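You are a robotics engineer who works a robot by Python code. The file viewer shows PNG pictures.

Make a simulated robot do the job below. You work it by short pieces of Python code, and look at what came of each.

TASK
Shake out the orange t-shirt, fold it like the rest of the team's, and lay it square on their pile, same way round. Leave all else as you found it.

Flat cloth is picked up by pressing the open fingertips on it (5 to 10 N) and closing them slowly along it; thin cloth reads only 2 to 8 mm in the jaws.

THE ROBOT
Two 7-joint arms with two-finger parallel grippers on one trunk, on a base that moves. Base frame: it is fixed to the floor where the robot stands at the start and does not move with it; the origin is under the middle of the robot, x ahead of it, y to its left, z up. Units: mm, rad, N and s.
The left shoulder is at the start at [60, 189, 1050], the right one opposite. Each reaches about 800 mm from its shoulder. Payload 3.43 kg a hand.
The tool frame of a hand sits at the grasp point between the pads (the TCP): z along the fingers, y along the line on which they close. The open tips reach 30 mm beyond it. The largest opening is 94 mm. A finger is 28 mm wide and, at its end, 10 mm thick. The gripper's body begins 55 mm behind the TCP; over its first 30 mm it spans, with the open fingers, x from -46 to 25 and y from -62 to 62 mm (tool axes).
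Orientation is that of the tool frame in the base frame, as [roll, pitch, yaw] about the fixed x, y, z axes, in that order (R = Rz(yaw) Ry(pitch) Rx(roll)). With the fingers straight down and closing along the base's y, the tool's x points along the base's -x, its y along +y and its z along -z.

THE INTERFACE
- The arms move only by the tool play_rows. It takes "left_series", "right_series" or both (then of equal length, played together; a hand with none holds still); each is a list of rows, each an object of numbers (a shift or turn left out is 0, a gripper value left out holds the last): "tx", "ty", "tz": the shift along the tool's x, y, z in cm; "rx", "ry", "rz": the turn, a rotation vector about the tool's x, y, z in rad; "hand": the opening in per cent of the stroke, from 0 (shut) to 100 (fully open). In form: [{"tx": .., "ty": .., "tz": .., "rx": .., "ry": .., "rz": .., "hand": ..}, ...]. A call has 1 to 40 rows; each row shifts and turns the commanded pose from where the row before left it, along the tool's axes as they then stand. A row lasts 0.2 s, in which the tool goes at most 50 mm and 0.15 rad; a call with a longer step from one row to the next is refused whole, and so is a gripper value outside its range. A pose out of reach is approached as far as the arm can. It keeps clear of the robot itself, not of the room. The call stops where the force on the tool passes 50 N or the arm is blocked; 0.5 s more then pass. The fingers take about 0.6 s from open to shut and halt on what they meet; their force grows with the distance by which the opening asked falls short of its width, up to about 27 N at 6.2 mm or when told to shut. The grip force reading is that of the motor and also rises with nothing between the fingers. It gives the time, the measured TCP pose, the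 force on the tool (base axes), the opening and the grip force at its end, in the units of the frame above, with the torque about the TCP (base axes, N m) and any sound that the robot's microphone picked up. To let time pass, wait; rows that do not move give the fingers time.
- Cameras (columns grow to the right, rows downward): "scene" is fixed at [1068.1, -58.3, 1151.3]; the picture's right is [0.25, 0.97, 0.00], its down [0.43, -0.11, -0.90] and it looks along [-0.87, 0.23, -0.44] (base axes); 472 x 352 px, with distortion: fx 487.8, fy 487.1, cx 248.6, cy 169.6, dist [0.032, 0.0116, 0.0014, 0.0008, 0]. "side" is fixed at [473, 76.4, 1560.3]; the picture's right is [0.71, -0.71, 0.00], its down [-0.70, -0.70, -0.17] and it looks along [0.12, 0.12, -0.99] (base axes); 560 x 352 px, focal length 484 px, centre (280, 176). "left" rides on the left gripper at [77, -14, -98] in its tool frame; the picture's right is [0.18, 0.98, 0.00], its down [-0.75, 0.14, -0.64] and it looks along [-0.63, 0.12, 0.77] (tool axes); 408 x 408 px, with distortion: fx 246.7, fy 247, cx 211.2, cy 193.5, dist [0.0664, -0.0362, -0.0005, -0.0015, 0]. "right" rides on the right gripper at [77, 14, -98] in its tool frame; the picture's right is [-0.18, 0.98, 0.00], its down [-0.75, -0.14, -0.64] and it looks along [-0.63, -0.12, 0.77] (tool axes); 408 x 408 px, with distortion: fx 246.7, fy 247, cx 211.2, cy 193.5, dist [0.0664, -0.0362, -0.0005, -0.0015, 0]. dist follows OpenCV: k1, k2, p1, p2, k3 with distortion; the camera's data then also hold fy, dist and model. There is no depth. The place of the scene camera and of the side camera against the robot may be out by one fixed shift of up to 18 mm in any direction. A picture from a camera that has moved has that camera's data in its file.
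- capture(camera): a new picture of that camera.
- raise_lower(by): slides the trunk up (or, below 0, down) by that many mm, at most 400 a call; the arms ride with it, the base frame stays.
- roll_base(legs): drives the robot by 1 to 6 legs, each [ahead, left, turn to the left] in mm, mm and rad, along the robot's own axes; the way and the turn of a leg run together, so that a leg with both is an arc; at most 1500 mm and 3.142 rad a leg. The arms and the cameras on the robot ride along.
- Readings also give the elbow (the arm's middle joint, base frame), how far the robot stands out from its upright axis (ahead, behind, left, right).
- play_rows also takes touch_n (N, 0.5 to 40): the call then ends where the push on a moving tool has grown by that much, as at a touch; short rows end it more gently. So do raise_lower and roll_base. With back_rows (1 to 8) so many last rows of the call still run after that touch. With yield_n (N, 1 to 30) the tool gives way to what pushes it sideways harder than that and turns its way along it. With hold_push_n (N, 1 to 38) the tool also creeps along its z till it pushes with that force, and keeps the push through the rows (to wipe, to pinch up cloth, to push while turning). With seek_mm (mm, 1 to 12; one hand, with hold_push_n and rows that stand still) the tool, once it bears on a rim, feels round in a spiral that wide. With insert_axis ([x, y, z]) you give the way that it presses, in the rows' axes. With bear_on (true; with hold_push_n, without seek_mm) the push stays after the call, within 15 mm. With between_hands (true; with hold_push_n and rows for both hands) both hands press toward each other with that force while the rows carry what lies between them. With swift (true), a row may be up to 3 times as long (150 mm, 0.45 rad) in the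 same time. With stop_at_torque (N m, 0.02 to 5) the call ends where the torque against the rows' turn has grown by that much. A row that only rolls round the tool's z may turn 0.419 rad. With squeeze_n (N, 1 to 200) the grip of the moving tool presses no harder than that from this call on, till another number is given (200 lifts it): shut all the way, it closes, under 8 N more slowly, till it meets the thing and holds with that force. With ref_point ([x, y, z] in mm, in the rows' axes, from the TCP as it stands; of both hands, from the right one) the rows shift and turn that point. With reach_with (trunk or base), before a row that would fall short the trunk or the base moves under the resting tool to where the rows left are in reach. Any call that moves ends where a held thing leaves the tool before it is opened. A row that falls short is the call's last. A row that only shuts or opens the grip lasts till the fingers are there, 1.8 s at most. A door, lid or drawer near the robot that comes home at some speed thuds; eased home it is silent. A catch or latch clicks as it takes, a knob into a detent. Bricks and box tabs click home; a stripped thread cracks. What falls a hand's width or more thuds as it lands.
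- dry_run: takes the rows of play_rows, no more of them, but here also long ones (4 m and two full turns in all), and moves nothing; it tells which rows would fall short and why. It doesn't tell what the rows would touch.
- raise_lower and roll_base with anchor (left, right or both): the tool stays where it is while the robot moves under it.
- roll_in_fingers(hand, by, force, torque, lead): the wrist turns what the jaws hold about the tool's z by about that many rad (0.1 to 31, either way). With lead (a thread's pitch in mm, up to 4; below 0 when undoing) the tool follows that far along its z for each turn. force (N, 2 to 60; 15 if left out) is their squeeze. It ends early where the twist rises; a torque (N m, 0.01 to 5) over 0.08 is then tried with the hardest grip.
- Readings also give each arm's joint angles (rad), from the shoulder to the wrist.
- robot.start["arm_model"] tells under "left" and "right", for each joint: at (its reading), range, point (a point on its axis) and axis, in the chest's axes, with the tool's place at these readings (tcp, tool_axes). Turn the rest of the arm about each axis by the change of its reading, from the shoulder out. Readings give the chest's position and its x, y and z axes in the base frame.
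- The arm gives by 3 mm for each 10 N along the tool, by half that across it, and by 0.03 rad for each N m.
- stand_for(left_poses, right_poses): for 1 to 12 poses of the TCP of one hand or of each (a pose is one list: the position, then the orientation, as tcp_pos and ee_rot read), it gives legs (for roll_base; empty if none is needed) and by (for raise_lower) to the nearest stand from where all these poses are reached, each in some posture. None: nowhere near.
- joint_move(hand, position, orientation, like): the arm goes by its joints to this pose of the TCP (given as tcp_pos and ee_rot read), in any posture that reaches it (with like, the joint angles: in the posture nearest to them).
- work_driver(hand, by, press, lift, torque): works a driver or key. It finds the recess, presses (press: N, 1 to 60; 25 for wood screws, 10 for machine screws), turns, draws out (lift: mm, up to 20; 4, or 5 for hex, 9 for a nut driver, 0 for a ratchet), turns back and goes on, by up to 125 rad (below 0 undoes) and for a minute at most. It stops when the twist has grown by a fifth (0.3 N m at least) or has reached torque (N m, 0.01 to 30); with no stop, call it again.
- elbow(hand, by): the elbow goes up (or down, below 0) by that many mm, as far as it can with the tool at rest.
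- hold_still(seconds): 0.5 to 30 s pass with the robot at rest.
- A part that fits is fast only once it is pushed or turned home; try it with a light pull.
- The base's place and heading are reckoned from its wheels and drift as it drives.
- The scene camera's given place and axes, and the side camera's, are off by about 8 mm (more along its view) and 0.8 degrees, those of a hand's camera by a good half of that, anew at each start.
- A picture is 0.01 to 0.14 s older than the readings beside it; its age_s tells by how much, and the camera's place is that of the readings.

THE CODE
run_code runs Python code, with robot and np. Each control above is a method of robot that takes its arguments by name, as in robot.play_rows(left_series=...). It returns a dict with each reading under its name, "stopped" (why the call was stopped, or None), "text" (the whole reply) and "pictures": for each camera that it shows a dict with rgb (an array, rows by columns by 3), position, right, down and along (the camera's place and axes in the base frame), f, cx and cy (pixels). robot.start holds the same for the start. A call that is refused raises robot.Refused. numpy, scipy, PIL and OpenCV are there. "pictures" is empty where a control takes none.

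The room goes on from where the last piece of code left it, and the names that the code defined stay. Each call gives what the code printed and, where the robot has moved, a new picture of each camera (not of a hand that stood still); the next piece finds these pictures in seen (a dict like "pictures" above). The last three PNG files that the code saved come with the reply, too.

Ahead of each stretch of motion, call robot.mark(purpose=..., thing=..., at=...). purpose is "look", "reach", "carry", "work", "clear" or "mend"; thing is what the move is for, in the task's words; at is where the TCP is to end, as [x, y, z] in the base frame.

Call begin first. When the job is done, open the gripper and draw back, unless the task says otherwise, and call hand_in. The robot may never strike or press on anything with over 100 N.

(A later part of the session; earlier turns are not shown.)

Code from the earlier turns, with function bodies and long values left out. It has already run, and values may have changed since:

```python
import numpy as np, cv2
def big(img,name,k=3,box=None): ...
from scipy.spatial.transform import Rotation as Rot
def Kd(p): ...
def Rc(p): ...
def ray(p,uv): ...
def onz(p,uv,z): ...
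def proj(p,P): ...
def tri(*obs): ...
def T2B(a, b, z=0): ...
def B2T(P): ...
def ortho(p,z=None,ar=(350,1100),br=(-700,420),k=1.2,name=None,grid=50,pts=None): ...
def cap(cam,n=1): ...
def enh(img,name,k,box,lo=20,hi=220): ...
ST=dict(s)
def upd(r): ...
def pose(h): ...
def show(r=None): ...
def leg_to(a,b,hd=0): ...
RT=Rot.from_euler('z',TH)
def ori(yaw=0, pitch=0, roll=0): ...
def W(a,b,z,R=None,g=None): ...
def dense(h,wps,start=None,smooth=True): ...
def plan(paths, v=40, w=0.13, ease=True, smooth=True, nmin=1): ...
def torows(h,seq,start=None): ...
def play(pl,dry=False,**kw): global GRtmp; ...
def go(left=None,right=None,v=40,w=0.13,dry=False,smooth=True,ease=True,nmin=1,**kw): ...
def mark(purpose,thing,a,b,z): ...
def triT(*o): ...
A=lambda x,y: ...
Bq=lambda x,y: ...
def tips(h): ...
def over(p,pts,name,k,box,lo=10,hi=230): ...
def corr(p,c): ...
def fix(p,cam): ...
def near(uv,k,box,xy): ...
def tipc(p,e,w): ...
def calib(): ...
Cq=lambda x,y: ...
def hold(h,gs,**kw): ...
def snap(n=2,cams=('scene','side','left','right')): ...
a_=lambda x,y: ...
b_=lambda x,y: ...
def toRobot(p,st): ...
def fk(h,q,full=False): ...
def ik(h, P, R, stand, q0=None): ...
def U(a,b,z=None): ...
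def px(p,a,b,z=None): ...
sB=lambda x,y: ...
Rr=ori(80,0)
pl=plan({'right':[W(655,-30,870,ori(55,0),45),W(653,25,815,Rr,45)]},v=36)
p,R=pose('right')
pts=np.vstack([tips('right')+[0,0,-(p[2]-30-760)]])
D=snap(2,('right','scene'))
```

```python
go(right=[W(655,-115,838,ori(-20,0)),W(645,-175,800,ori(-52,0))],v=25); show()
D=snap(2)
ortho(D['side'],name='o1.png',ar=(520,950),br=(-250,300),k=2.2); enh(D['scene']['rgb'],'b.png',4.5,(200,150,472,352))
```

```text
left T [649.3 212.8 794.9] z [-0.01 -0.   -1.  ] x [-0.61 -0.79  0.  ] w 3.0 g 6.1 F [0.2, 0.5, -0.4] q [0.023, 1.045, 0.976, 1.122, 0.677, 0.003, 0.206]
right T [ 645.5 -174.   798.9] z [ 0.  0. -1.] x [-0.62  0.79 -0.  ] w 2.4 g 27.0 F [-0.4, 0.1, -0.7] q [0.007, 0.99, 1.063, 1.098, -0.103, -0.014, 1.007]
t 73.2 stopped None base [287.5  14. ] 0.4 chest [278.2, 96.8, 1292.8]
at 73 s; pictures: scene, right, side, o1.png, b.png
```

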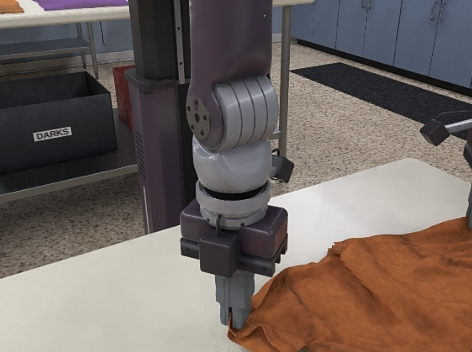

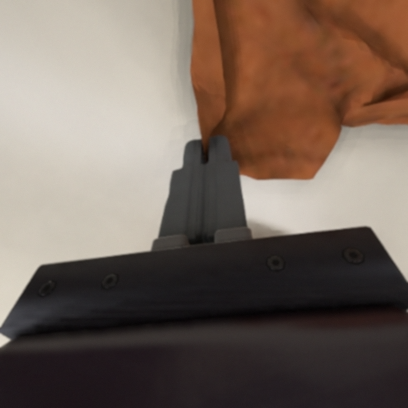

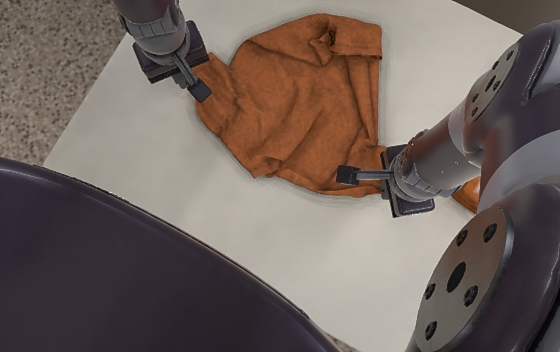

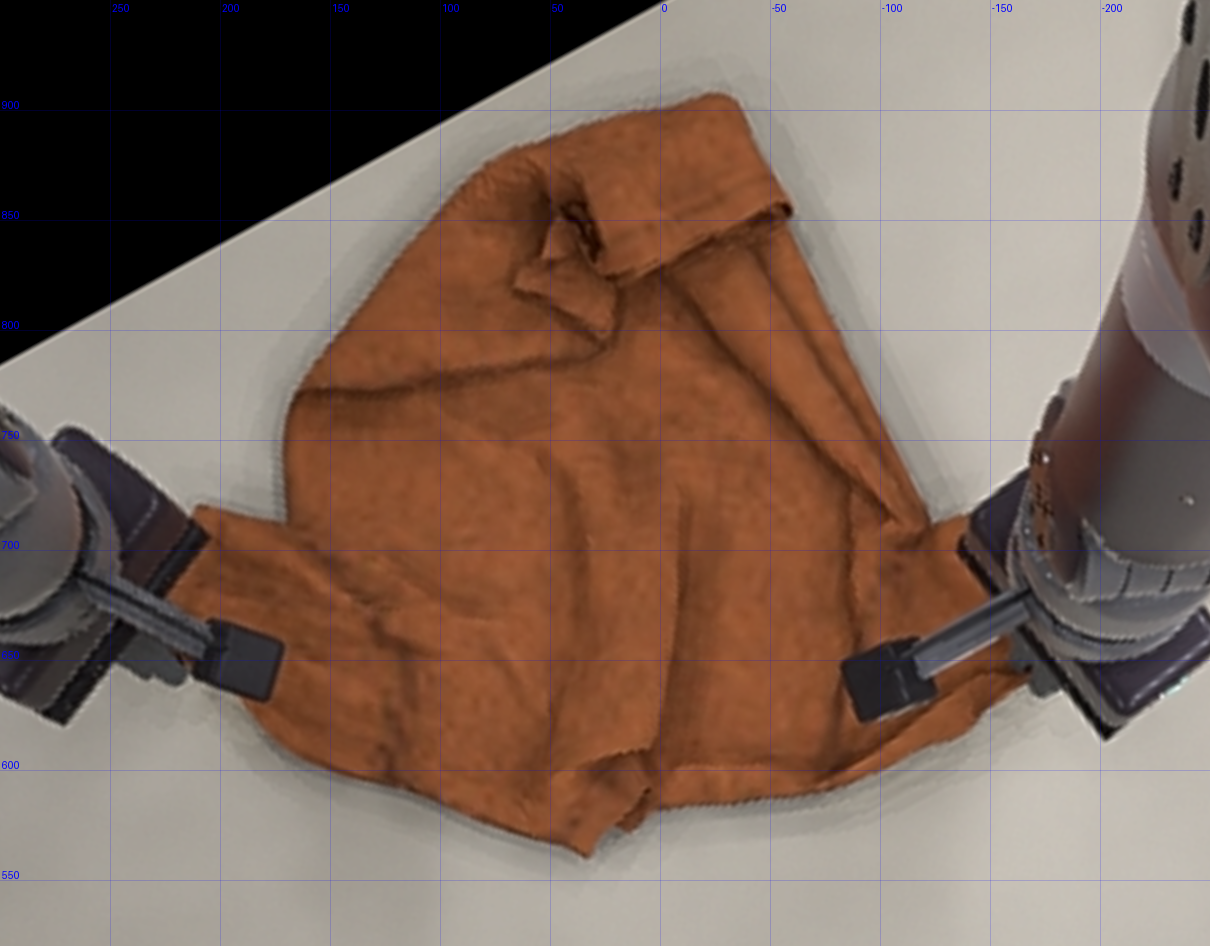

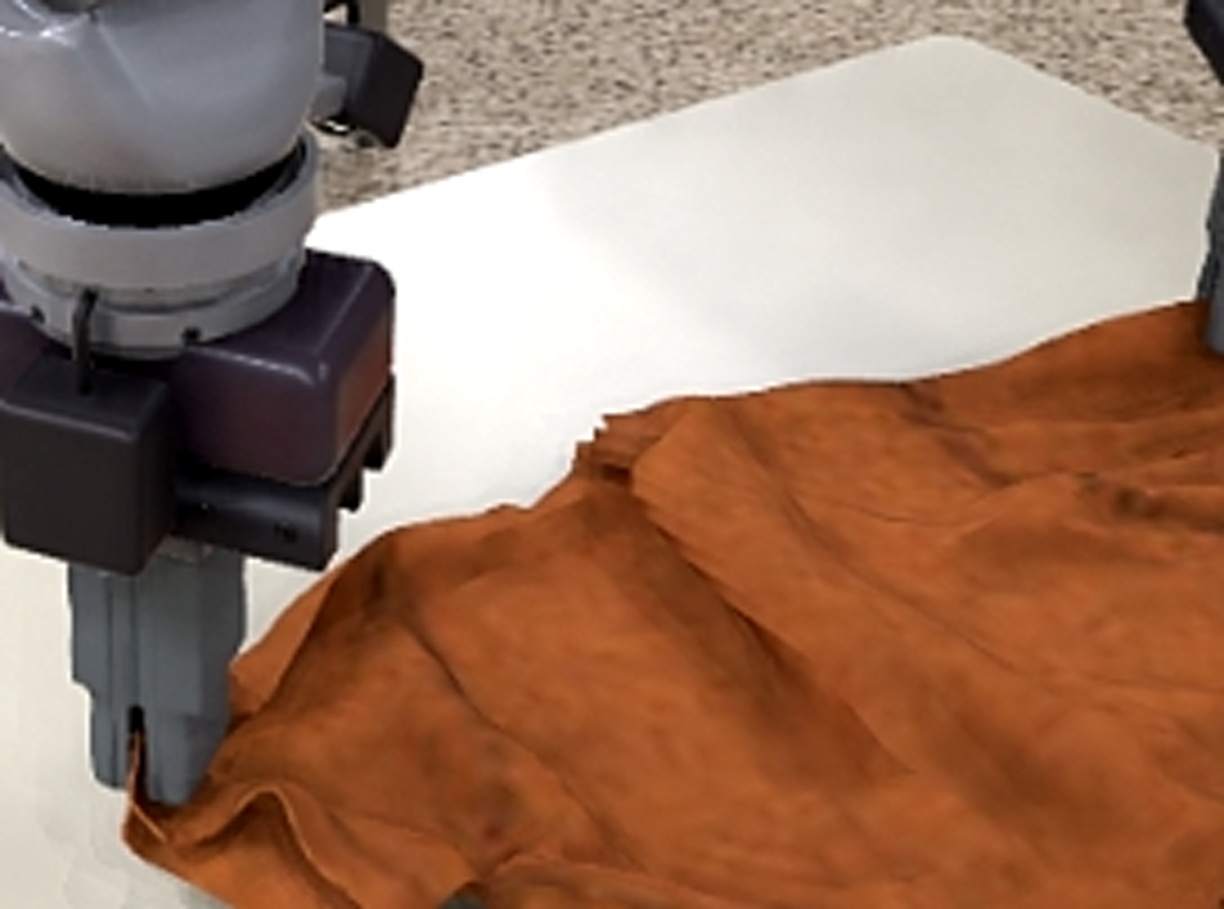

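```python
mark('reach','shoulders of the t-shirt',600,25,830)
go(left=[W(650,222,788,ori(55,0),0),W(650,226,790,ori(55,0),35)],right=[W(646,-184,790,ori(-55,0),0),W(646,-188,792,ori(-55,0),35)],v=10,nmin=4)
pl=plan({'left':[W(648,228,835,ori(45,0),45),W(615,190,860,ori(-30,0),45),W(600,140,835,ori(-78,0),45)],
         'right':[W(644,-190,835,ori(-45,0),45),W(612,-150,860,ori(30,0),45),W(598,-95,835,ori(82,0),45)]},v=30,w=0.145)
r=play(pl); show()
D=snap(2)
ortho(D['left'],name='o1.png',ar=(520,800),br=(-20,280),k=3.3); ortho(D['right'],name='o2.png',ar=(520,800),br=(-230,70),k=3.3); ortho(D['scene'],name='o3.png',ar=(520,800),br=(-230,280),k=2.4)
```

```text
left T [601.1 140.9 835.3] z [ 0. -0. -1.] x [-0.2   0.98 -0.  ] w 42.2 g 0.1 F [0.3, 0.2, -0.5] q [-0.253, 0.789, 1.169, 1.278, -0.014, -0.099, -1.107]
right T [599.8 -93.8 833.9] z [ 0.   -0.01 -1.  ] x [-0.14 -0.99  0.01] w 42.8 g 0.1 F [-0.7, -0.9, 1.3] q [-0.314, 0.688, 1.396, 1.052, -1.047, 0.009, -0.061]
t 79.2 stopped None base [287.5  14. ] 0.4 chest [276.9, 97.1, 1294.6]
at 79 s; pictures: scene, right, left, side, o1.png, o2.png, o3.png
```

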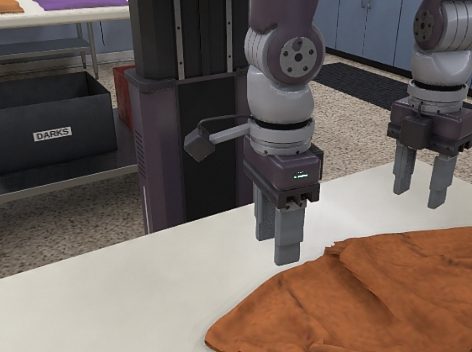

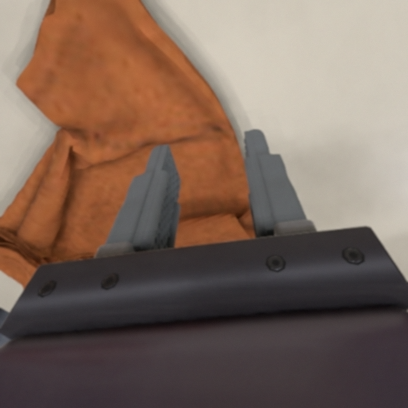

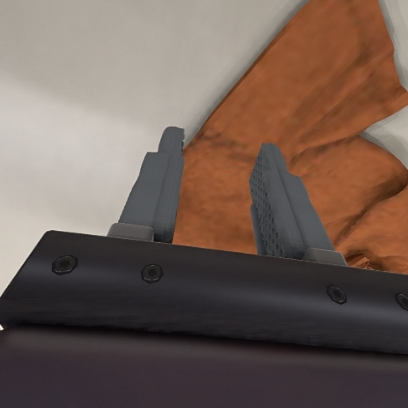

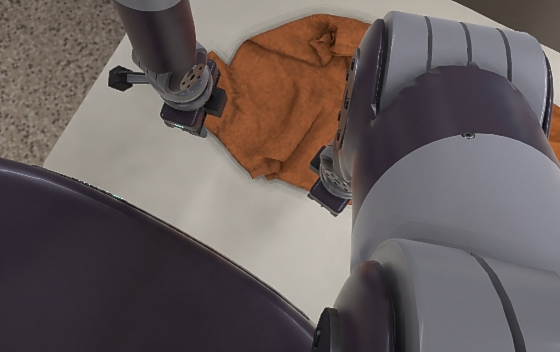

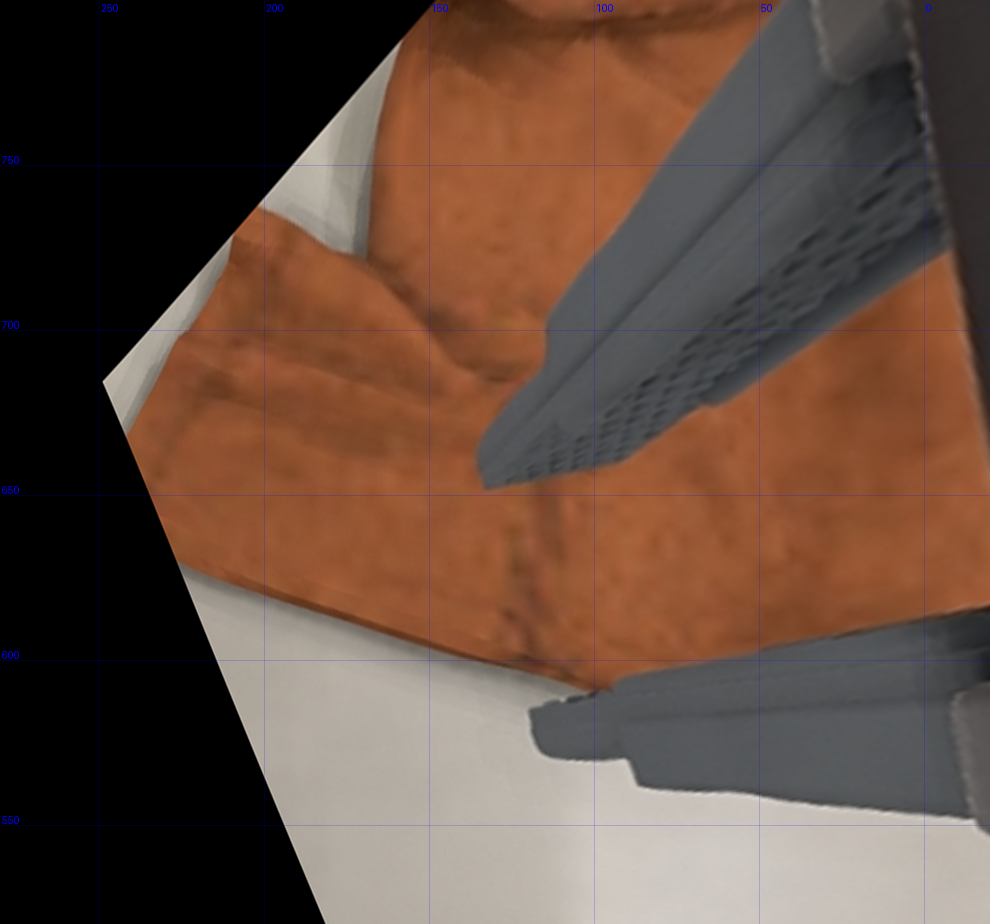

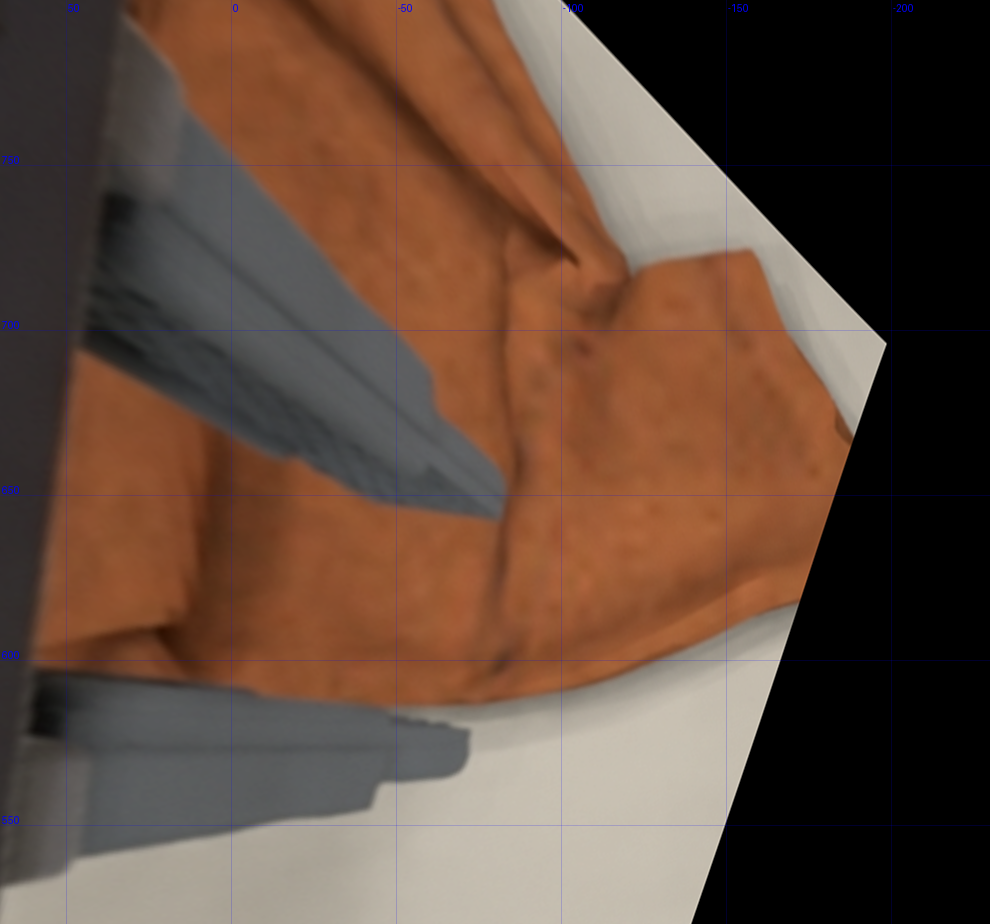

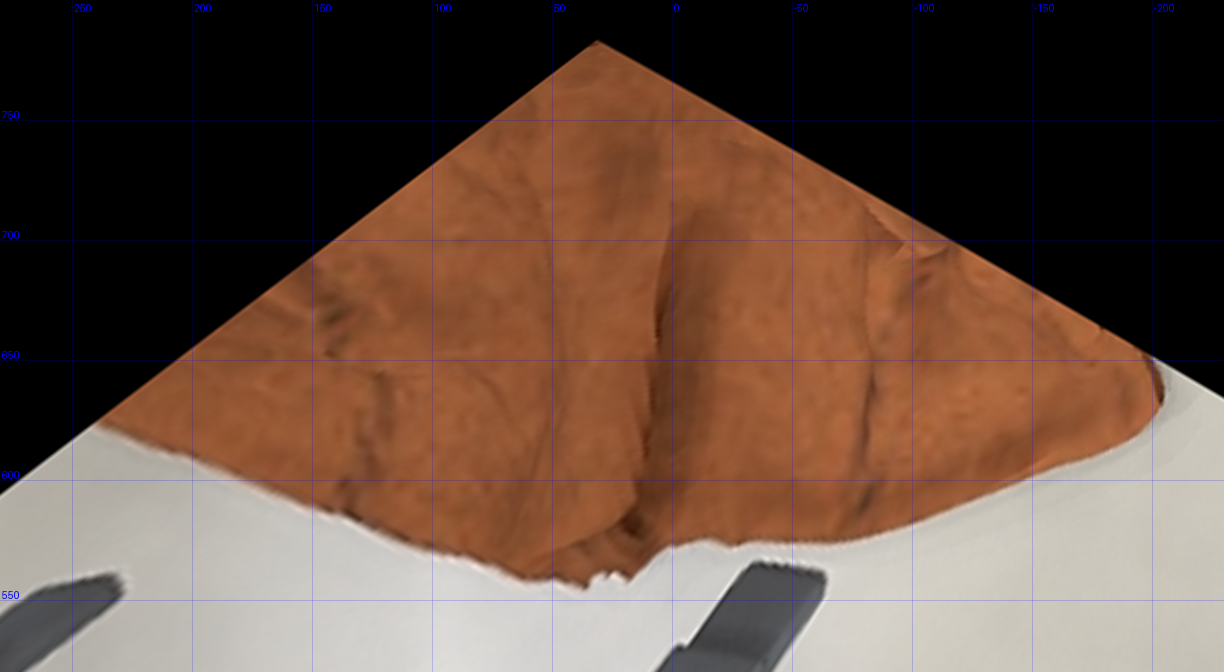

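```python
mark('reach','shoulders of the t-shirt',602,20,774)
go(left=[W(607,127,779,ori(-90,0),45)],right=[W(596,-86,779,ori(90,0),45)],v=20); show()
r=hold(['left','right'],[None]*4+[38,30,22,14,6,0,0,0],hold_push_n=6); show()
D=snap(1,('left','right','scene'))
enh(D['left']['rgb'],'a.png',4,(120,60,320,240)); enh(D['right']['rgb'],'b.png',4,(100,60,300,240))
```

```text
left T [608.  127.4 778.7] z [-0.  0. -1.] x [-0.  1.  0.] w 42.2 g 0.0 F [-0.1, 0.9, -0.2] q [-0.298, 1.056, 1.087, 1.07, 0.063, -0.066, -1.34]
right T [595.6 -87.5 779. ] z [-0.    0.01 -1.  ] x [-0. -1. -0.] w 42.8 g 0.1 F [-1.4, -0.5, -0.8] q [-0.335, 0.937, 1.374, 0.833, -1.1, -0.005, -0.127]
t 80.6 stopped None base [287.6  14. ] 0.4 chest [277.1, 97.2, 1294.6]
left T [607.7 128.4 772.6] z [-0.  0. -1.] x [0. 1. 0.] w 3.1 g 27.3 F [0.4, -0.4, 5.2] q [-0.298, 1.091, 1.072, 1.054, 0.086, -0.075, -1.363]
right T [597.  -87.5 771.8] z [ 0.  0. -1.] x [-0. -1. -0.] w 2.8 g 27.2 F [-1.9, 0.7, 6.3] q [-0.335, 0.976, 1.363, 0.803, -1.096, -0.002, -0.127]
t 85.0 stopped None base [287.5  14. ] 0.4 chest [277.2, 96.7, 1293.7]
at 85 s; pictures: scene, right, left, side, a.png, b.png
```

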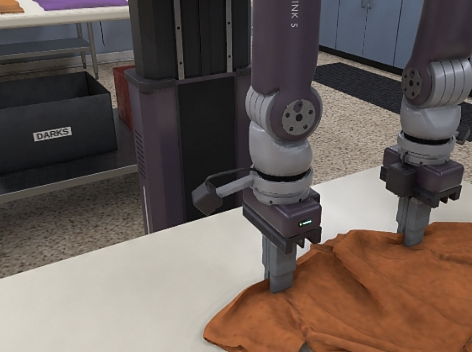

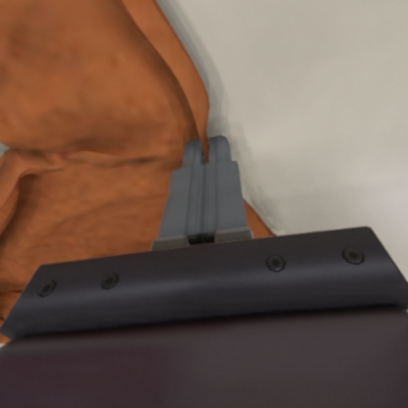

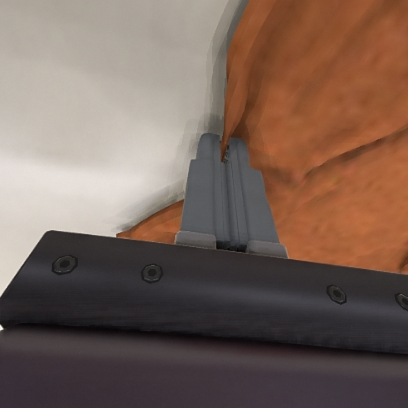

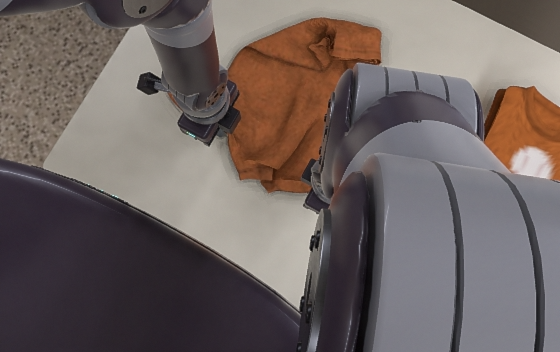

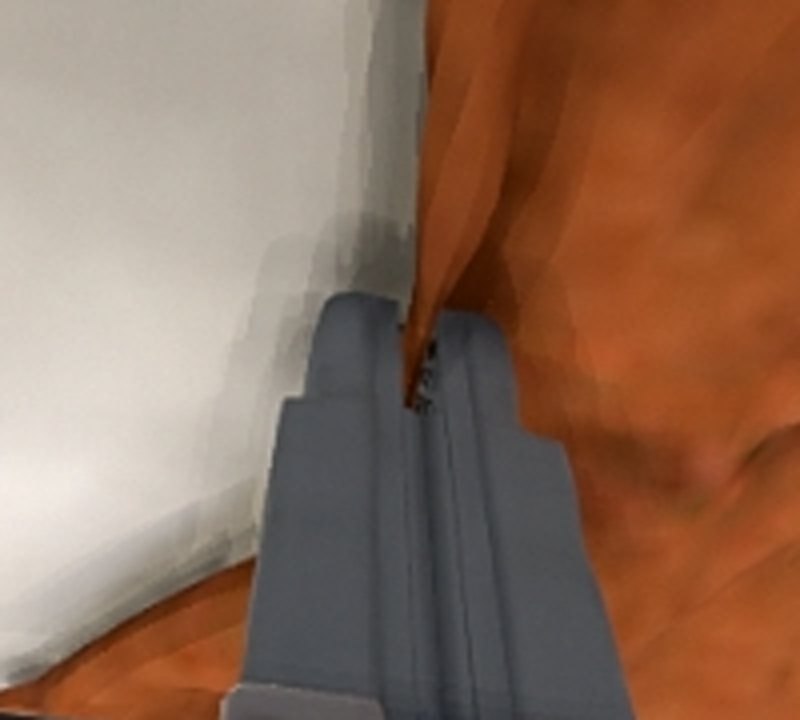

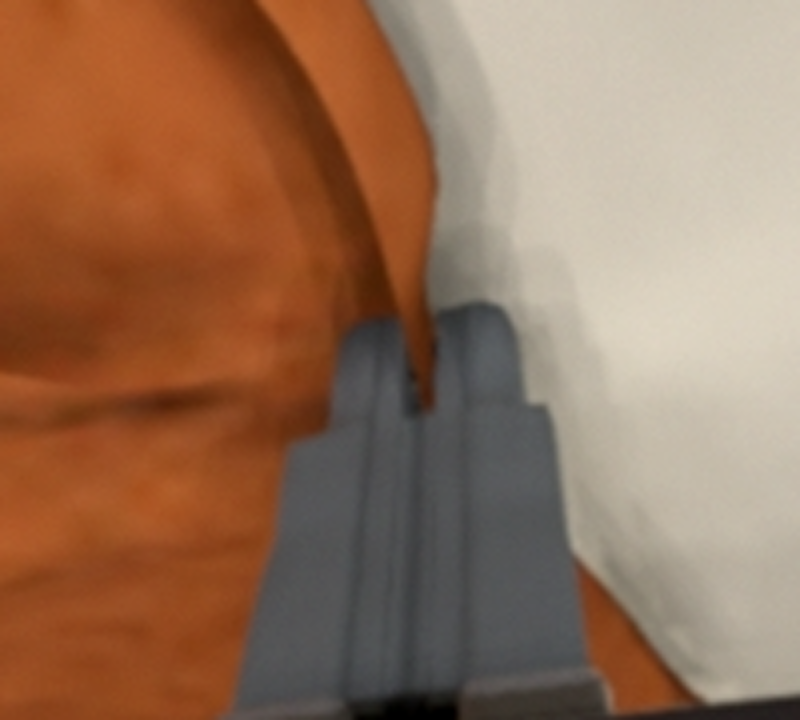

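```python
mark('work','orange t-shirt',670,25,1230)
RL=ori(-90,0);RR=ori(90,0)
pl=plan({'left':[W(615,138,880,RL),W(660,148,1100,RL),W(680,148,1228,RL)],'right':[W(612,-92,880,RR),W(660,-98,1100,RR),W(680,-98,1228,RR)]},v=42)
play(pl,dry=True)
r=play(pl); show()
D=snap(2)
enh(D['scene']['rgb'],'b.png',3.5,(200,0,472,300))
```

```text
13 rows: every row is in reach
left ends 4.1 mm from aim
right ends 4.1 mm from aim
left T [ 680.4  149.1 1224.1] z [-0. -0. -1.] x [-0.  1. -0.] w 3.1 g 27.2 F [-0.2, 0.4, 0.0] q [-0.171, 0.218, 0.073, 2.044, 0.003, 0.806, -1.407]
right T [ 678.3  -94.9 1226. ] z [-0.  0. -1.] x [ 0. -1. -0.] w 2.8 g 26.8 F [-0.1, 1.5, -0.2] q [-0.229, 0.391, -0.276, 2.222, 0.005, 0.803, -1.342]
t 89.1 stopped None base [287.5  14. ] 0.4 chest [277.5, 96.8, 1293.8]
at 90 s; pictures: scene, right, left, side, b.png
```

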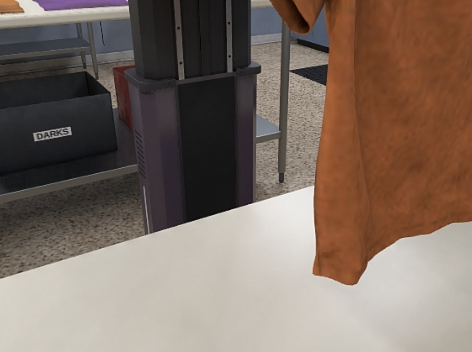

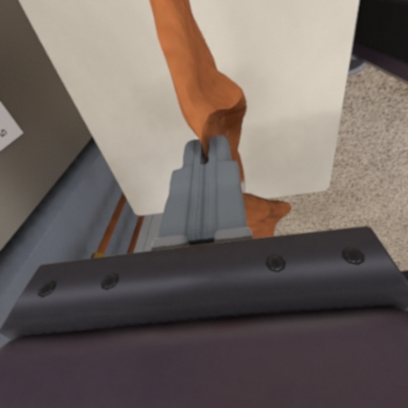

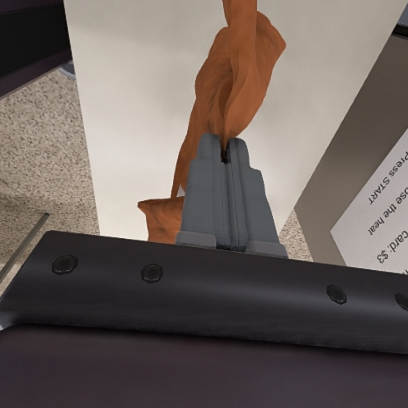

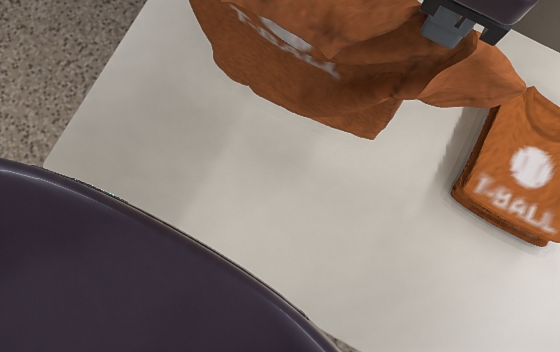

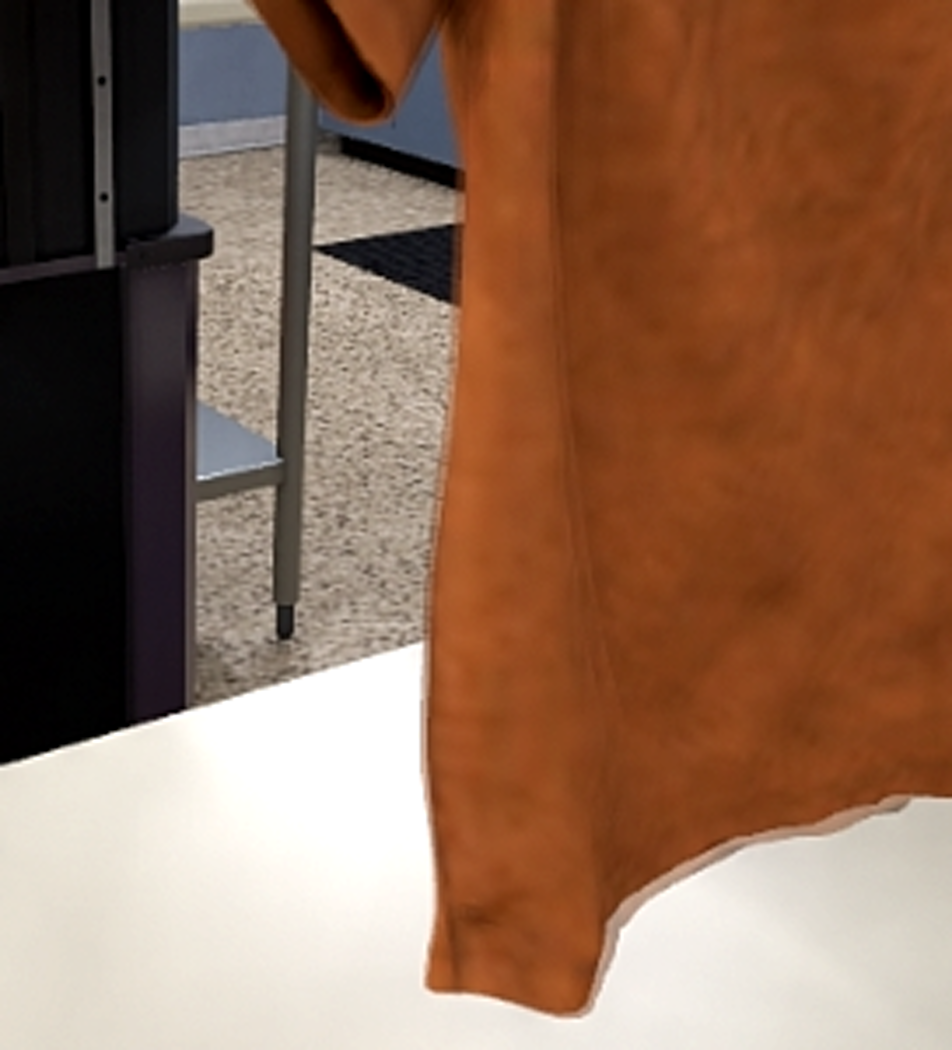

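```python
r=go(left=[W(680,168,1240,RL)],right=[W(680,-114,1240,RR)],v=5,ease=False,touch_n=2.5); show()
D=snap(1)
```

```text
left T [ 679.   165.6 1240.1] z [-0.    0.01 -1.  ] x [-0.    1.    0.01] w 3.1 g 26.8 F [-0.1, -1.0, -0.7] q [-0.124, 0.188, 0.054, 2.039, -0.009, 0.866, -1.443]
right T [ 681.2 -117.  1240.7] z [ 0.  0. -1.] x [ 0. -1. -0.] w 2.8 g 27.4 F [-0.5, 1.5, -0.5] q [-0.166, 0.367, -0.286, 2.208, 0.005, 0.852, -1.405]
t 94.1 stopped None base [287.5  14. ] 0.4 chest [277.6, 96.8, 1293.8]
at 94 s; pictures: scene, right, left, side
```

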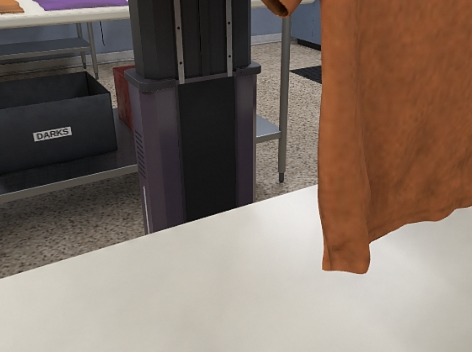

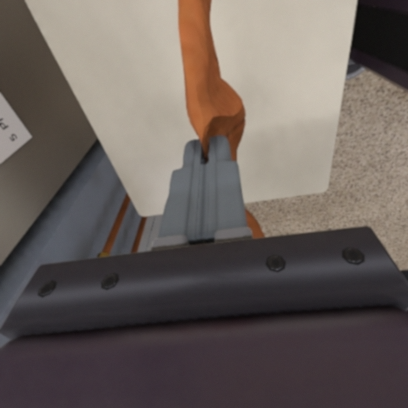

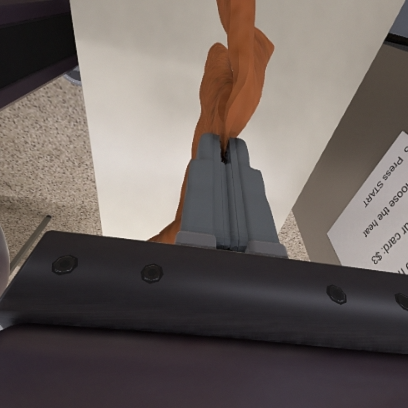

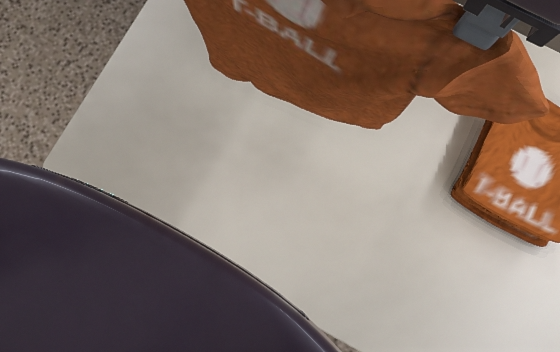

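```python
mark('work','orange t-shirt (shake out)',680,25,1240)
offs=[(50,-5),(-60,-55),(50,-5),(-60,-55),(50,-5),(-60,-55),(0,0),(0,0),(0,0),(0,0),(0,0),(0,0)]
pl={h:[(pose(h)[0]+T2B(da,0,dz),pose(h)[1],None) for da,dz in offs] for h in('left','right')}
r=play(pl,swift=True); show()
D=snap(1)
print([B2T(onz(D['scene'],uv,z)).round() for uv in((345,270),) for z in(800,830,860)])
```

```text
left ends 5.7 mm from aim
left T [ 682.9  166.7 1244.1] z [-0.  0. -1.] x [-0.  1.  0.] w 3.1 g 27.0 F [0.8, -1.1, -0.8] q [-0.119, 0.178, 0.089, 1.991, -0.007, 0.887, -1.45]
right T [ 681.6 -119.6 1238.9] z [-0.  0. -1.] x [-0.01 -1.    0.  ] w 2.8 g 26.9 F [-0.1, 1.6, -0.1] q [-0.157, 0.326, -0.201, 2.168, 0.0, 0.846, -1.403]
t 98.0 stopped None base [287.6  14. ] 0.4 chest [277.4, 96.7, 1293.8]
[array([668., -46., 800.]), array([697., -74., 830.]), array([ 727., -102.,  860.])]
at 99 s; pictures: scene, right, left, side
```

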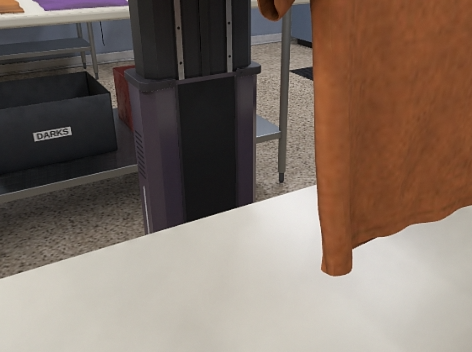

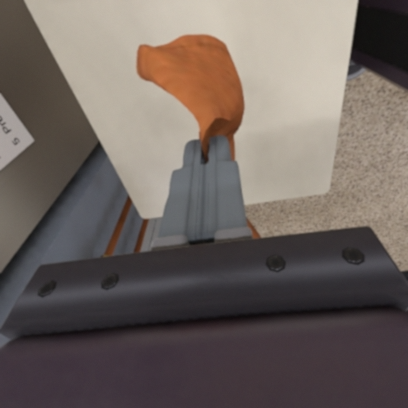

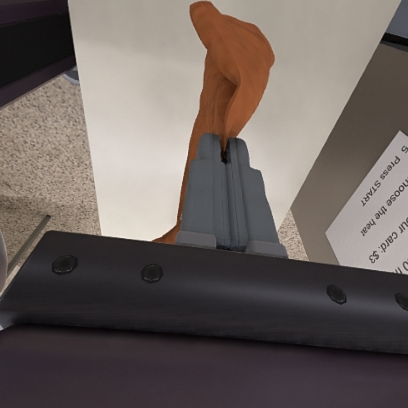

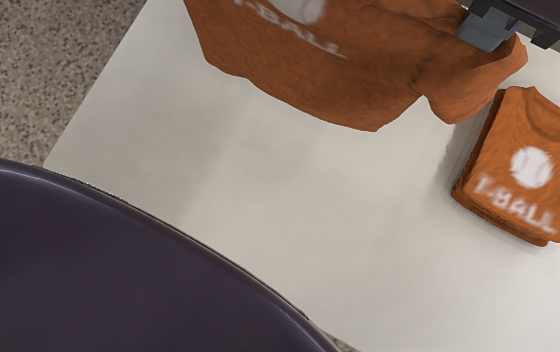

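```python
def tilt(deg,R):  # lean the fingers away from the robot
    return RT*Rot.from_euler('y',-deg,degrees=True)*RT.inv()*R
way=[(790,1225,14),(880,1185,24),(865,1135,24),(760,1020,20),(640,895,17),(550,812,15),(495,783,15)]
pl=plan({'left':[W(a,150+max(0,(z-1150))*0.1,z,tilt(t,RL)) for a,z,t in way],'right':[W(a,-131+max(0,(z-1150))*0.1,z,tilt(t,RR)) for a,z,t in way]},v=36)
r=play(pl,dry=True)
```

```text
24 rows: left hand would fall short: row 21 (row 21: joint 3, 5 at its end (1 is at the shoulder); short by 35.0 mm and 0.017 rad; another posture of the arm reaches the last pose; with reach_with the robot looks for a place from which the rows are in reach)
right hand would fall short: row 20, 23 (row 20: joint 3, 5 at its end (1 is at the shoulder); short by 37.0 mm and 0.017 rad; another posture of the arm reaches the last pose; with reach_with the robot looks for a place from which the rows are in reach)
at 100 s; pictures: scene, side
```

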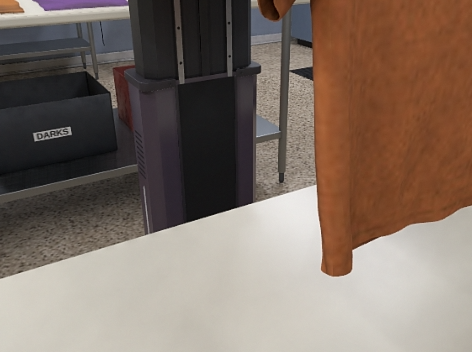

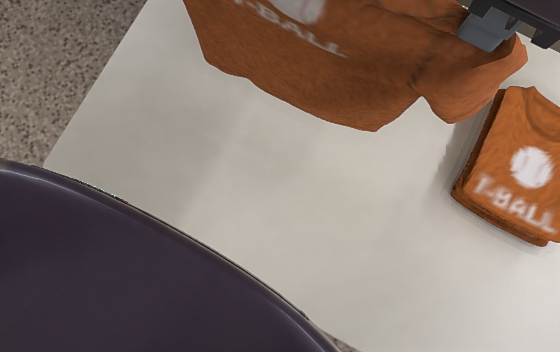

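```python
def shoulder(h):
    C=np.array(ST['chest position']); ax=np.array(ST['chest axes'])
    return C+ax[0]*58.8+ax[1]*(188.3 if h=='left' else -189.3)
def lean(h,a,b,deg,R):  # lean the fingers outward within the arm's plane
    d=T2B(a,b,0)-shoulder(h); d[2]=0; d/=np.linalg.norm(d)
    return Rot.from_rotvec(np.cross(d,[0,0,1])*np.radians(deg))*R
for name,way in (('up',[(790,1225,14),(880,1185,24),(865,1135,22),(760,1020,8),(640,895,0),(550,812,0),(495,783,0)]),
                 ('plane',[(790,1225,14),(880,1185,24),(865,1135,24),(760,1020,20),(640,895,17),(550,812,15),(495,783,15)])):
    P={}
    for h,b0,R in(('left',150,RL),('right',-131,RR)):
        P[h]=[W(a,b0+max(0,(z-1150))*0.1,z,lean(h,a,b0,t,R)) for a,z,t in way]
    pl=plan(P,v=36); print(name); r=play(pl,dry=True)
    if name=='up': plU=pl
    else: plP=pl
print(B2T(lean('left',880,150,24,RL).as_matrix()[:,2]))
```

```text
up
24 rows: every row is in reach
plane
24 rows: every row is in reach
[ 0.40470035 -0.04064878 -0.91354546]
at 100 s; pictures: scene, side
```

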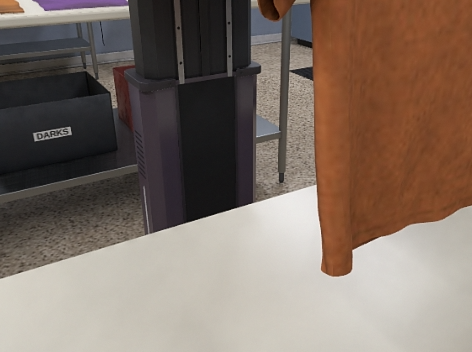

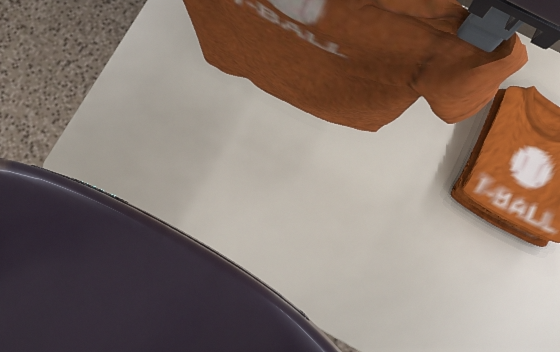

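```python
mark('carry','orange t-shirt (lay flat)',495,10,783)
r=play(plP); show()
D=snap(2)
ortho(D['side'],name='o1.png',ar=(420,950),br=(-280,300),k=2.1); enh(D['scene']['rgb'],'b.png',3.5,(100,120,472,352))
```

```text
left ends 4.8 mm from aim
left T [492.  149.3 779.3] z [ 0.25 -0.09 -0.97] x [ 0.01  1.   -0.09] w 3.1 g 26.5 F [-0.4, -1.5, 0.1] q [-0.394, 1.395, 0.862, 1.639, 0.012, -1.019, -1.194]
right T [ 495.7 -130.2  784.4] z [ 0.25  0.08 -0.97] x [ 0.02 -1.   -0.07] w 2.8 g 26.8 F [-1.0, 0.1, -0.6] q [-0.309, 1.536, 0.6, 1.848, 0.007, -1.103, -1.267]
t 105.3 stopped None base [287.5  14. ] 0.4 chest [277.5, 97.1, 1298.1]
at 105 s; pictures: scene, right, left, side, o1.png, b.png
```

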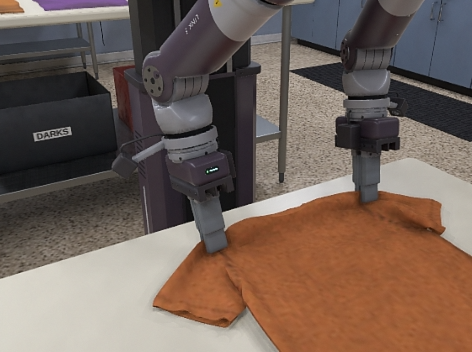

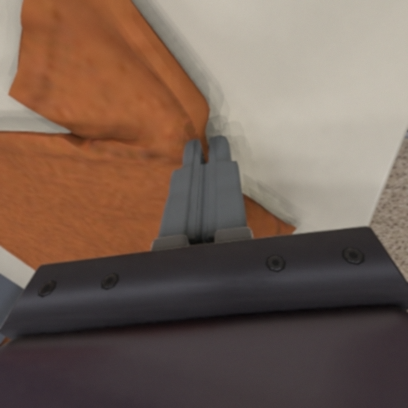

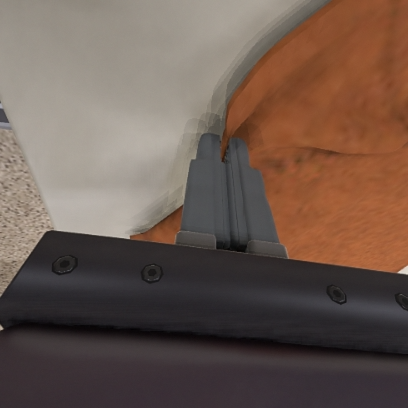

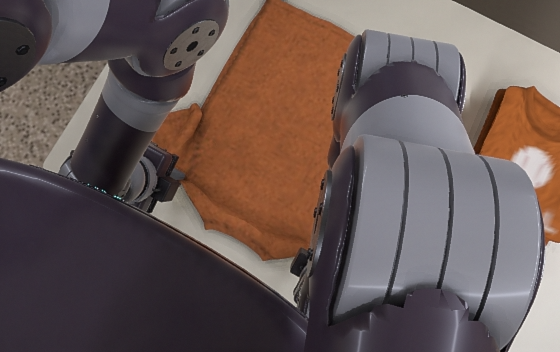

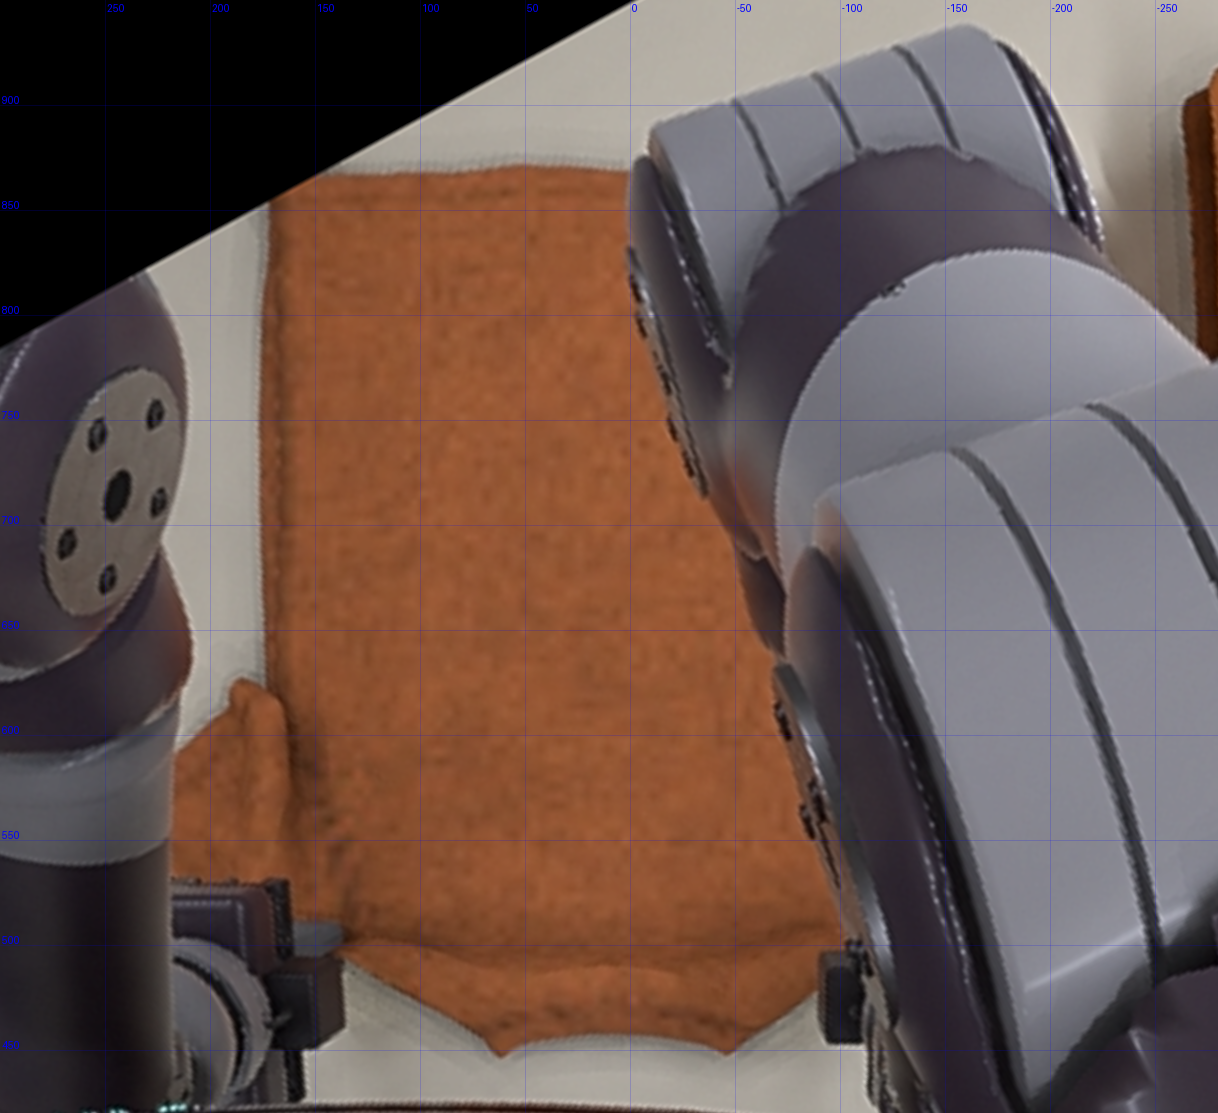

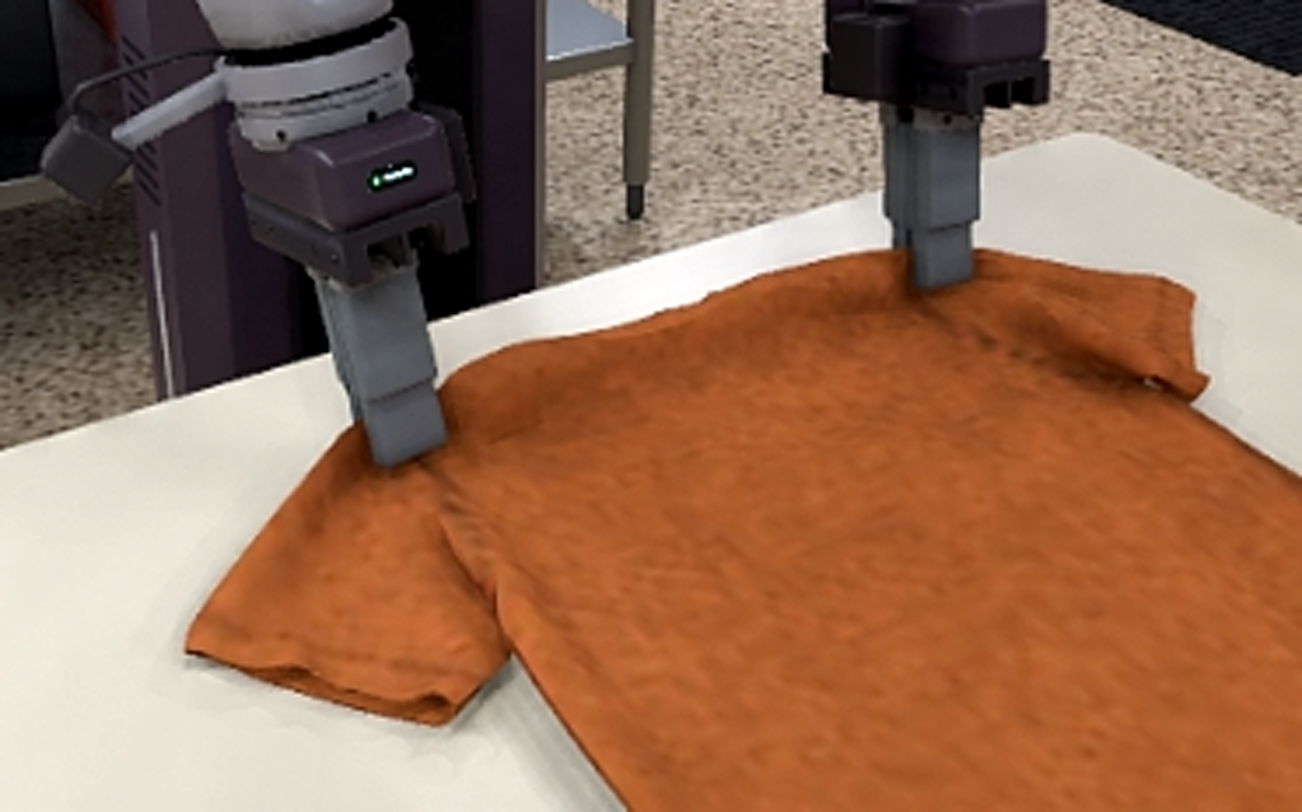

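```python
mark('clear','orange t-shirt',560,-235,870)
pL,RLc=pose('left'); pR_,RRc=pose('right')
go(left=[(pL+[0,0,3],RLc,18),(pL+[0,0,8],RLc,32)],right=[(pR_+[0,0,1],RRc,18),(pR_+[0,0,4],RRc,32)],v=10,nmin=3)
pl=plan({'left':[W(500,155,835,lean('left',500,155,10,RL),40),W(545,205,890,ori(-50,0),45),W(600,230,920,ori(-15,0),45)],
         'right':[W(500,-138,835,lean('right',500,-138,10,RR),40),W(530,-200,870,ori(45,0),45),W(555,-240,860,ori(0,0),45)]},v=36,w=0.145)
r=play(pl); show()
D=snap(3)
ortho(D['side'],name='o1.png',ar=(420,950),br=(-300,300),k=2.1); ortho(D['scene'],name='o2.png',ar=(420,950),br=(-300,300),k=2.1); ortho(D['right'],name='o3.png',ar=(420,950),br=(-500,100),k=2.1)
```

```text
left T [600.3 231.2 920. ] z [ 0.  0. -1.] x [-0.97  0.26 -0.  ] w 42.3 g 0.0 F [0.5, -0.7, -0.3] q [0.101, 0.845, 0.56, 1.984, 0.01, -0.251, -0.382]
right T [ 552.  -240.1  860.4] z [-0. -0. -1.] x [-1.    0.01  0.  ] w 42.6 g 0.1 F [0.5, 0.1, -0.4] q [0.328, 1.168, 0.431, 2.026, 0.003, -0.483, -0.316]
t 109.5 stopped None base [287.5  14. ] 0.4 chest [278.5, 96.2, 1297.2]
at 110 s; pictures: scene, right, left, side, o1.png, o2.png, o3.png
```

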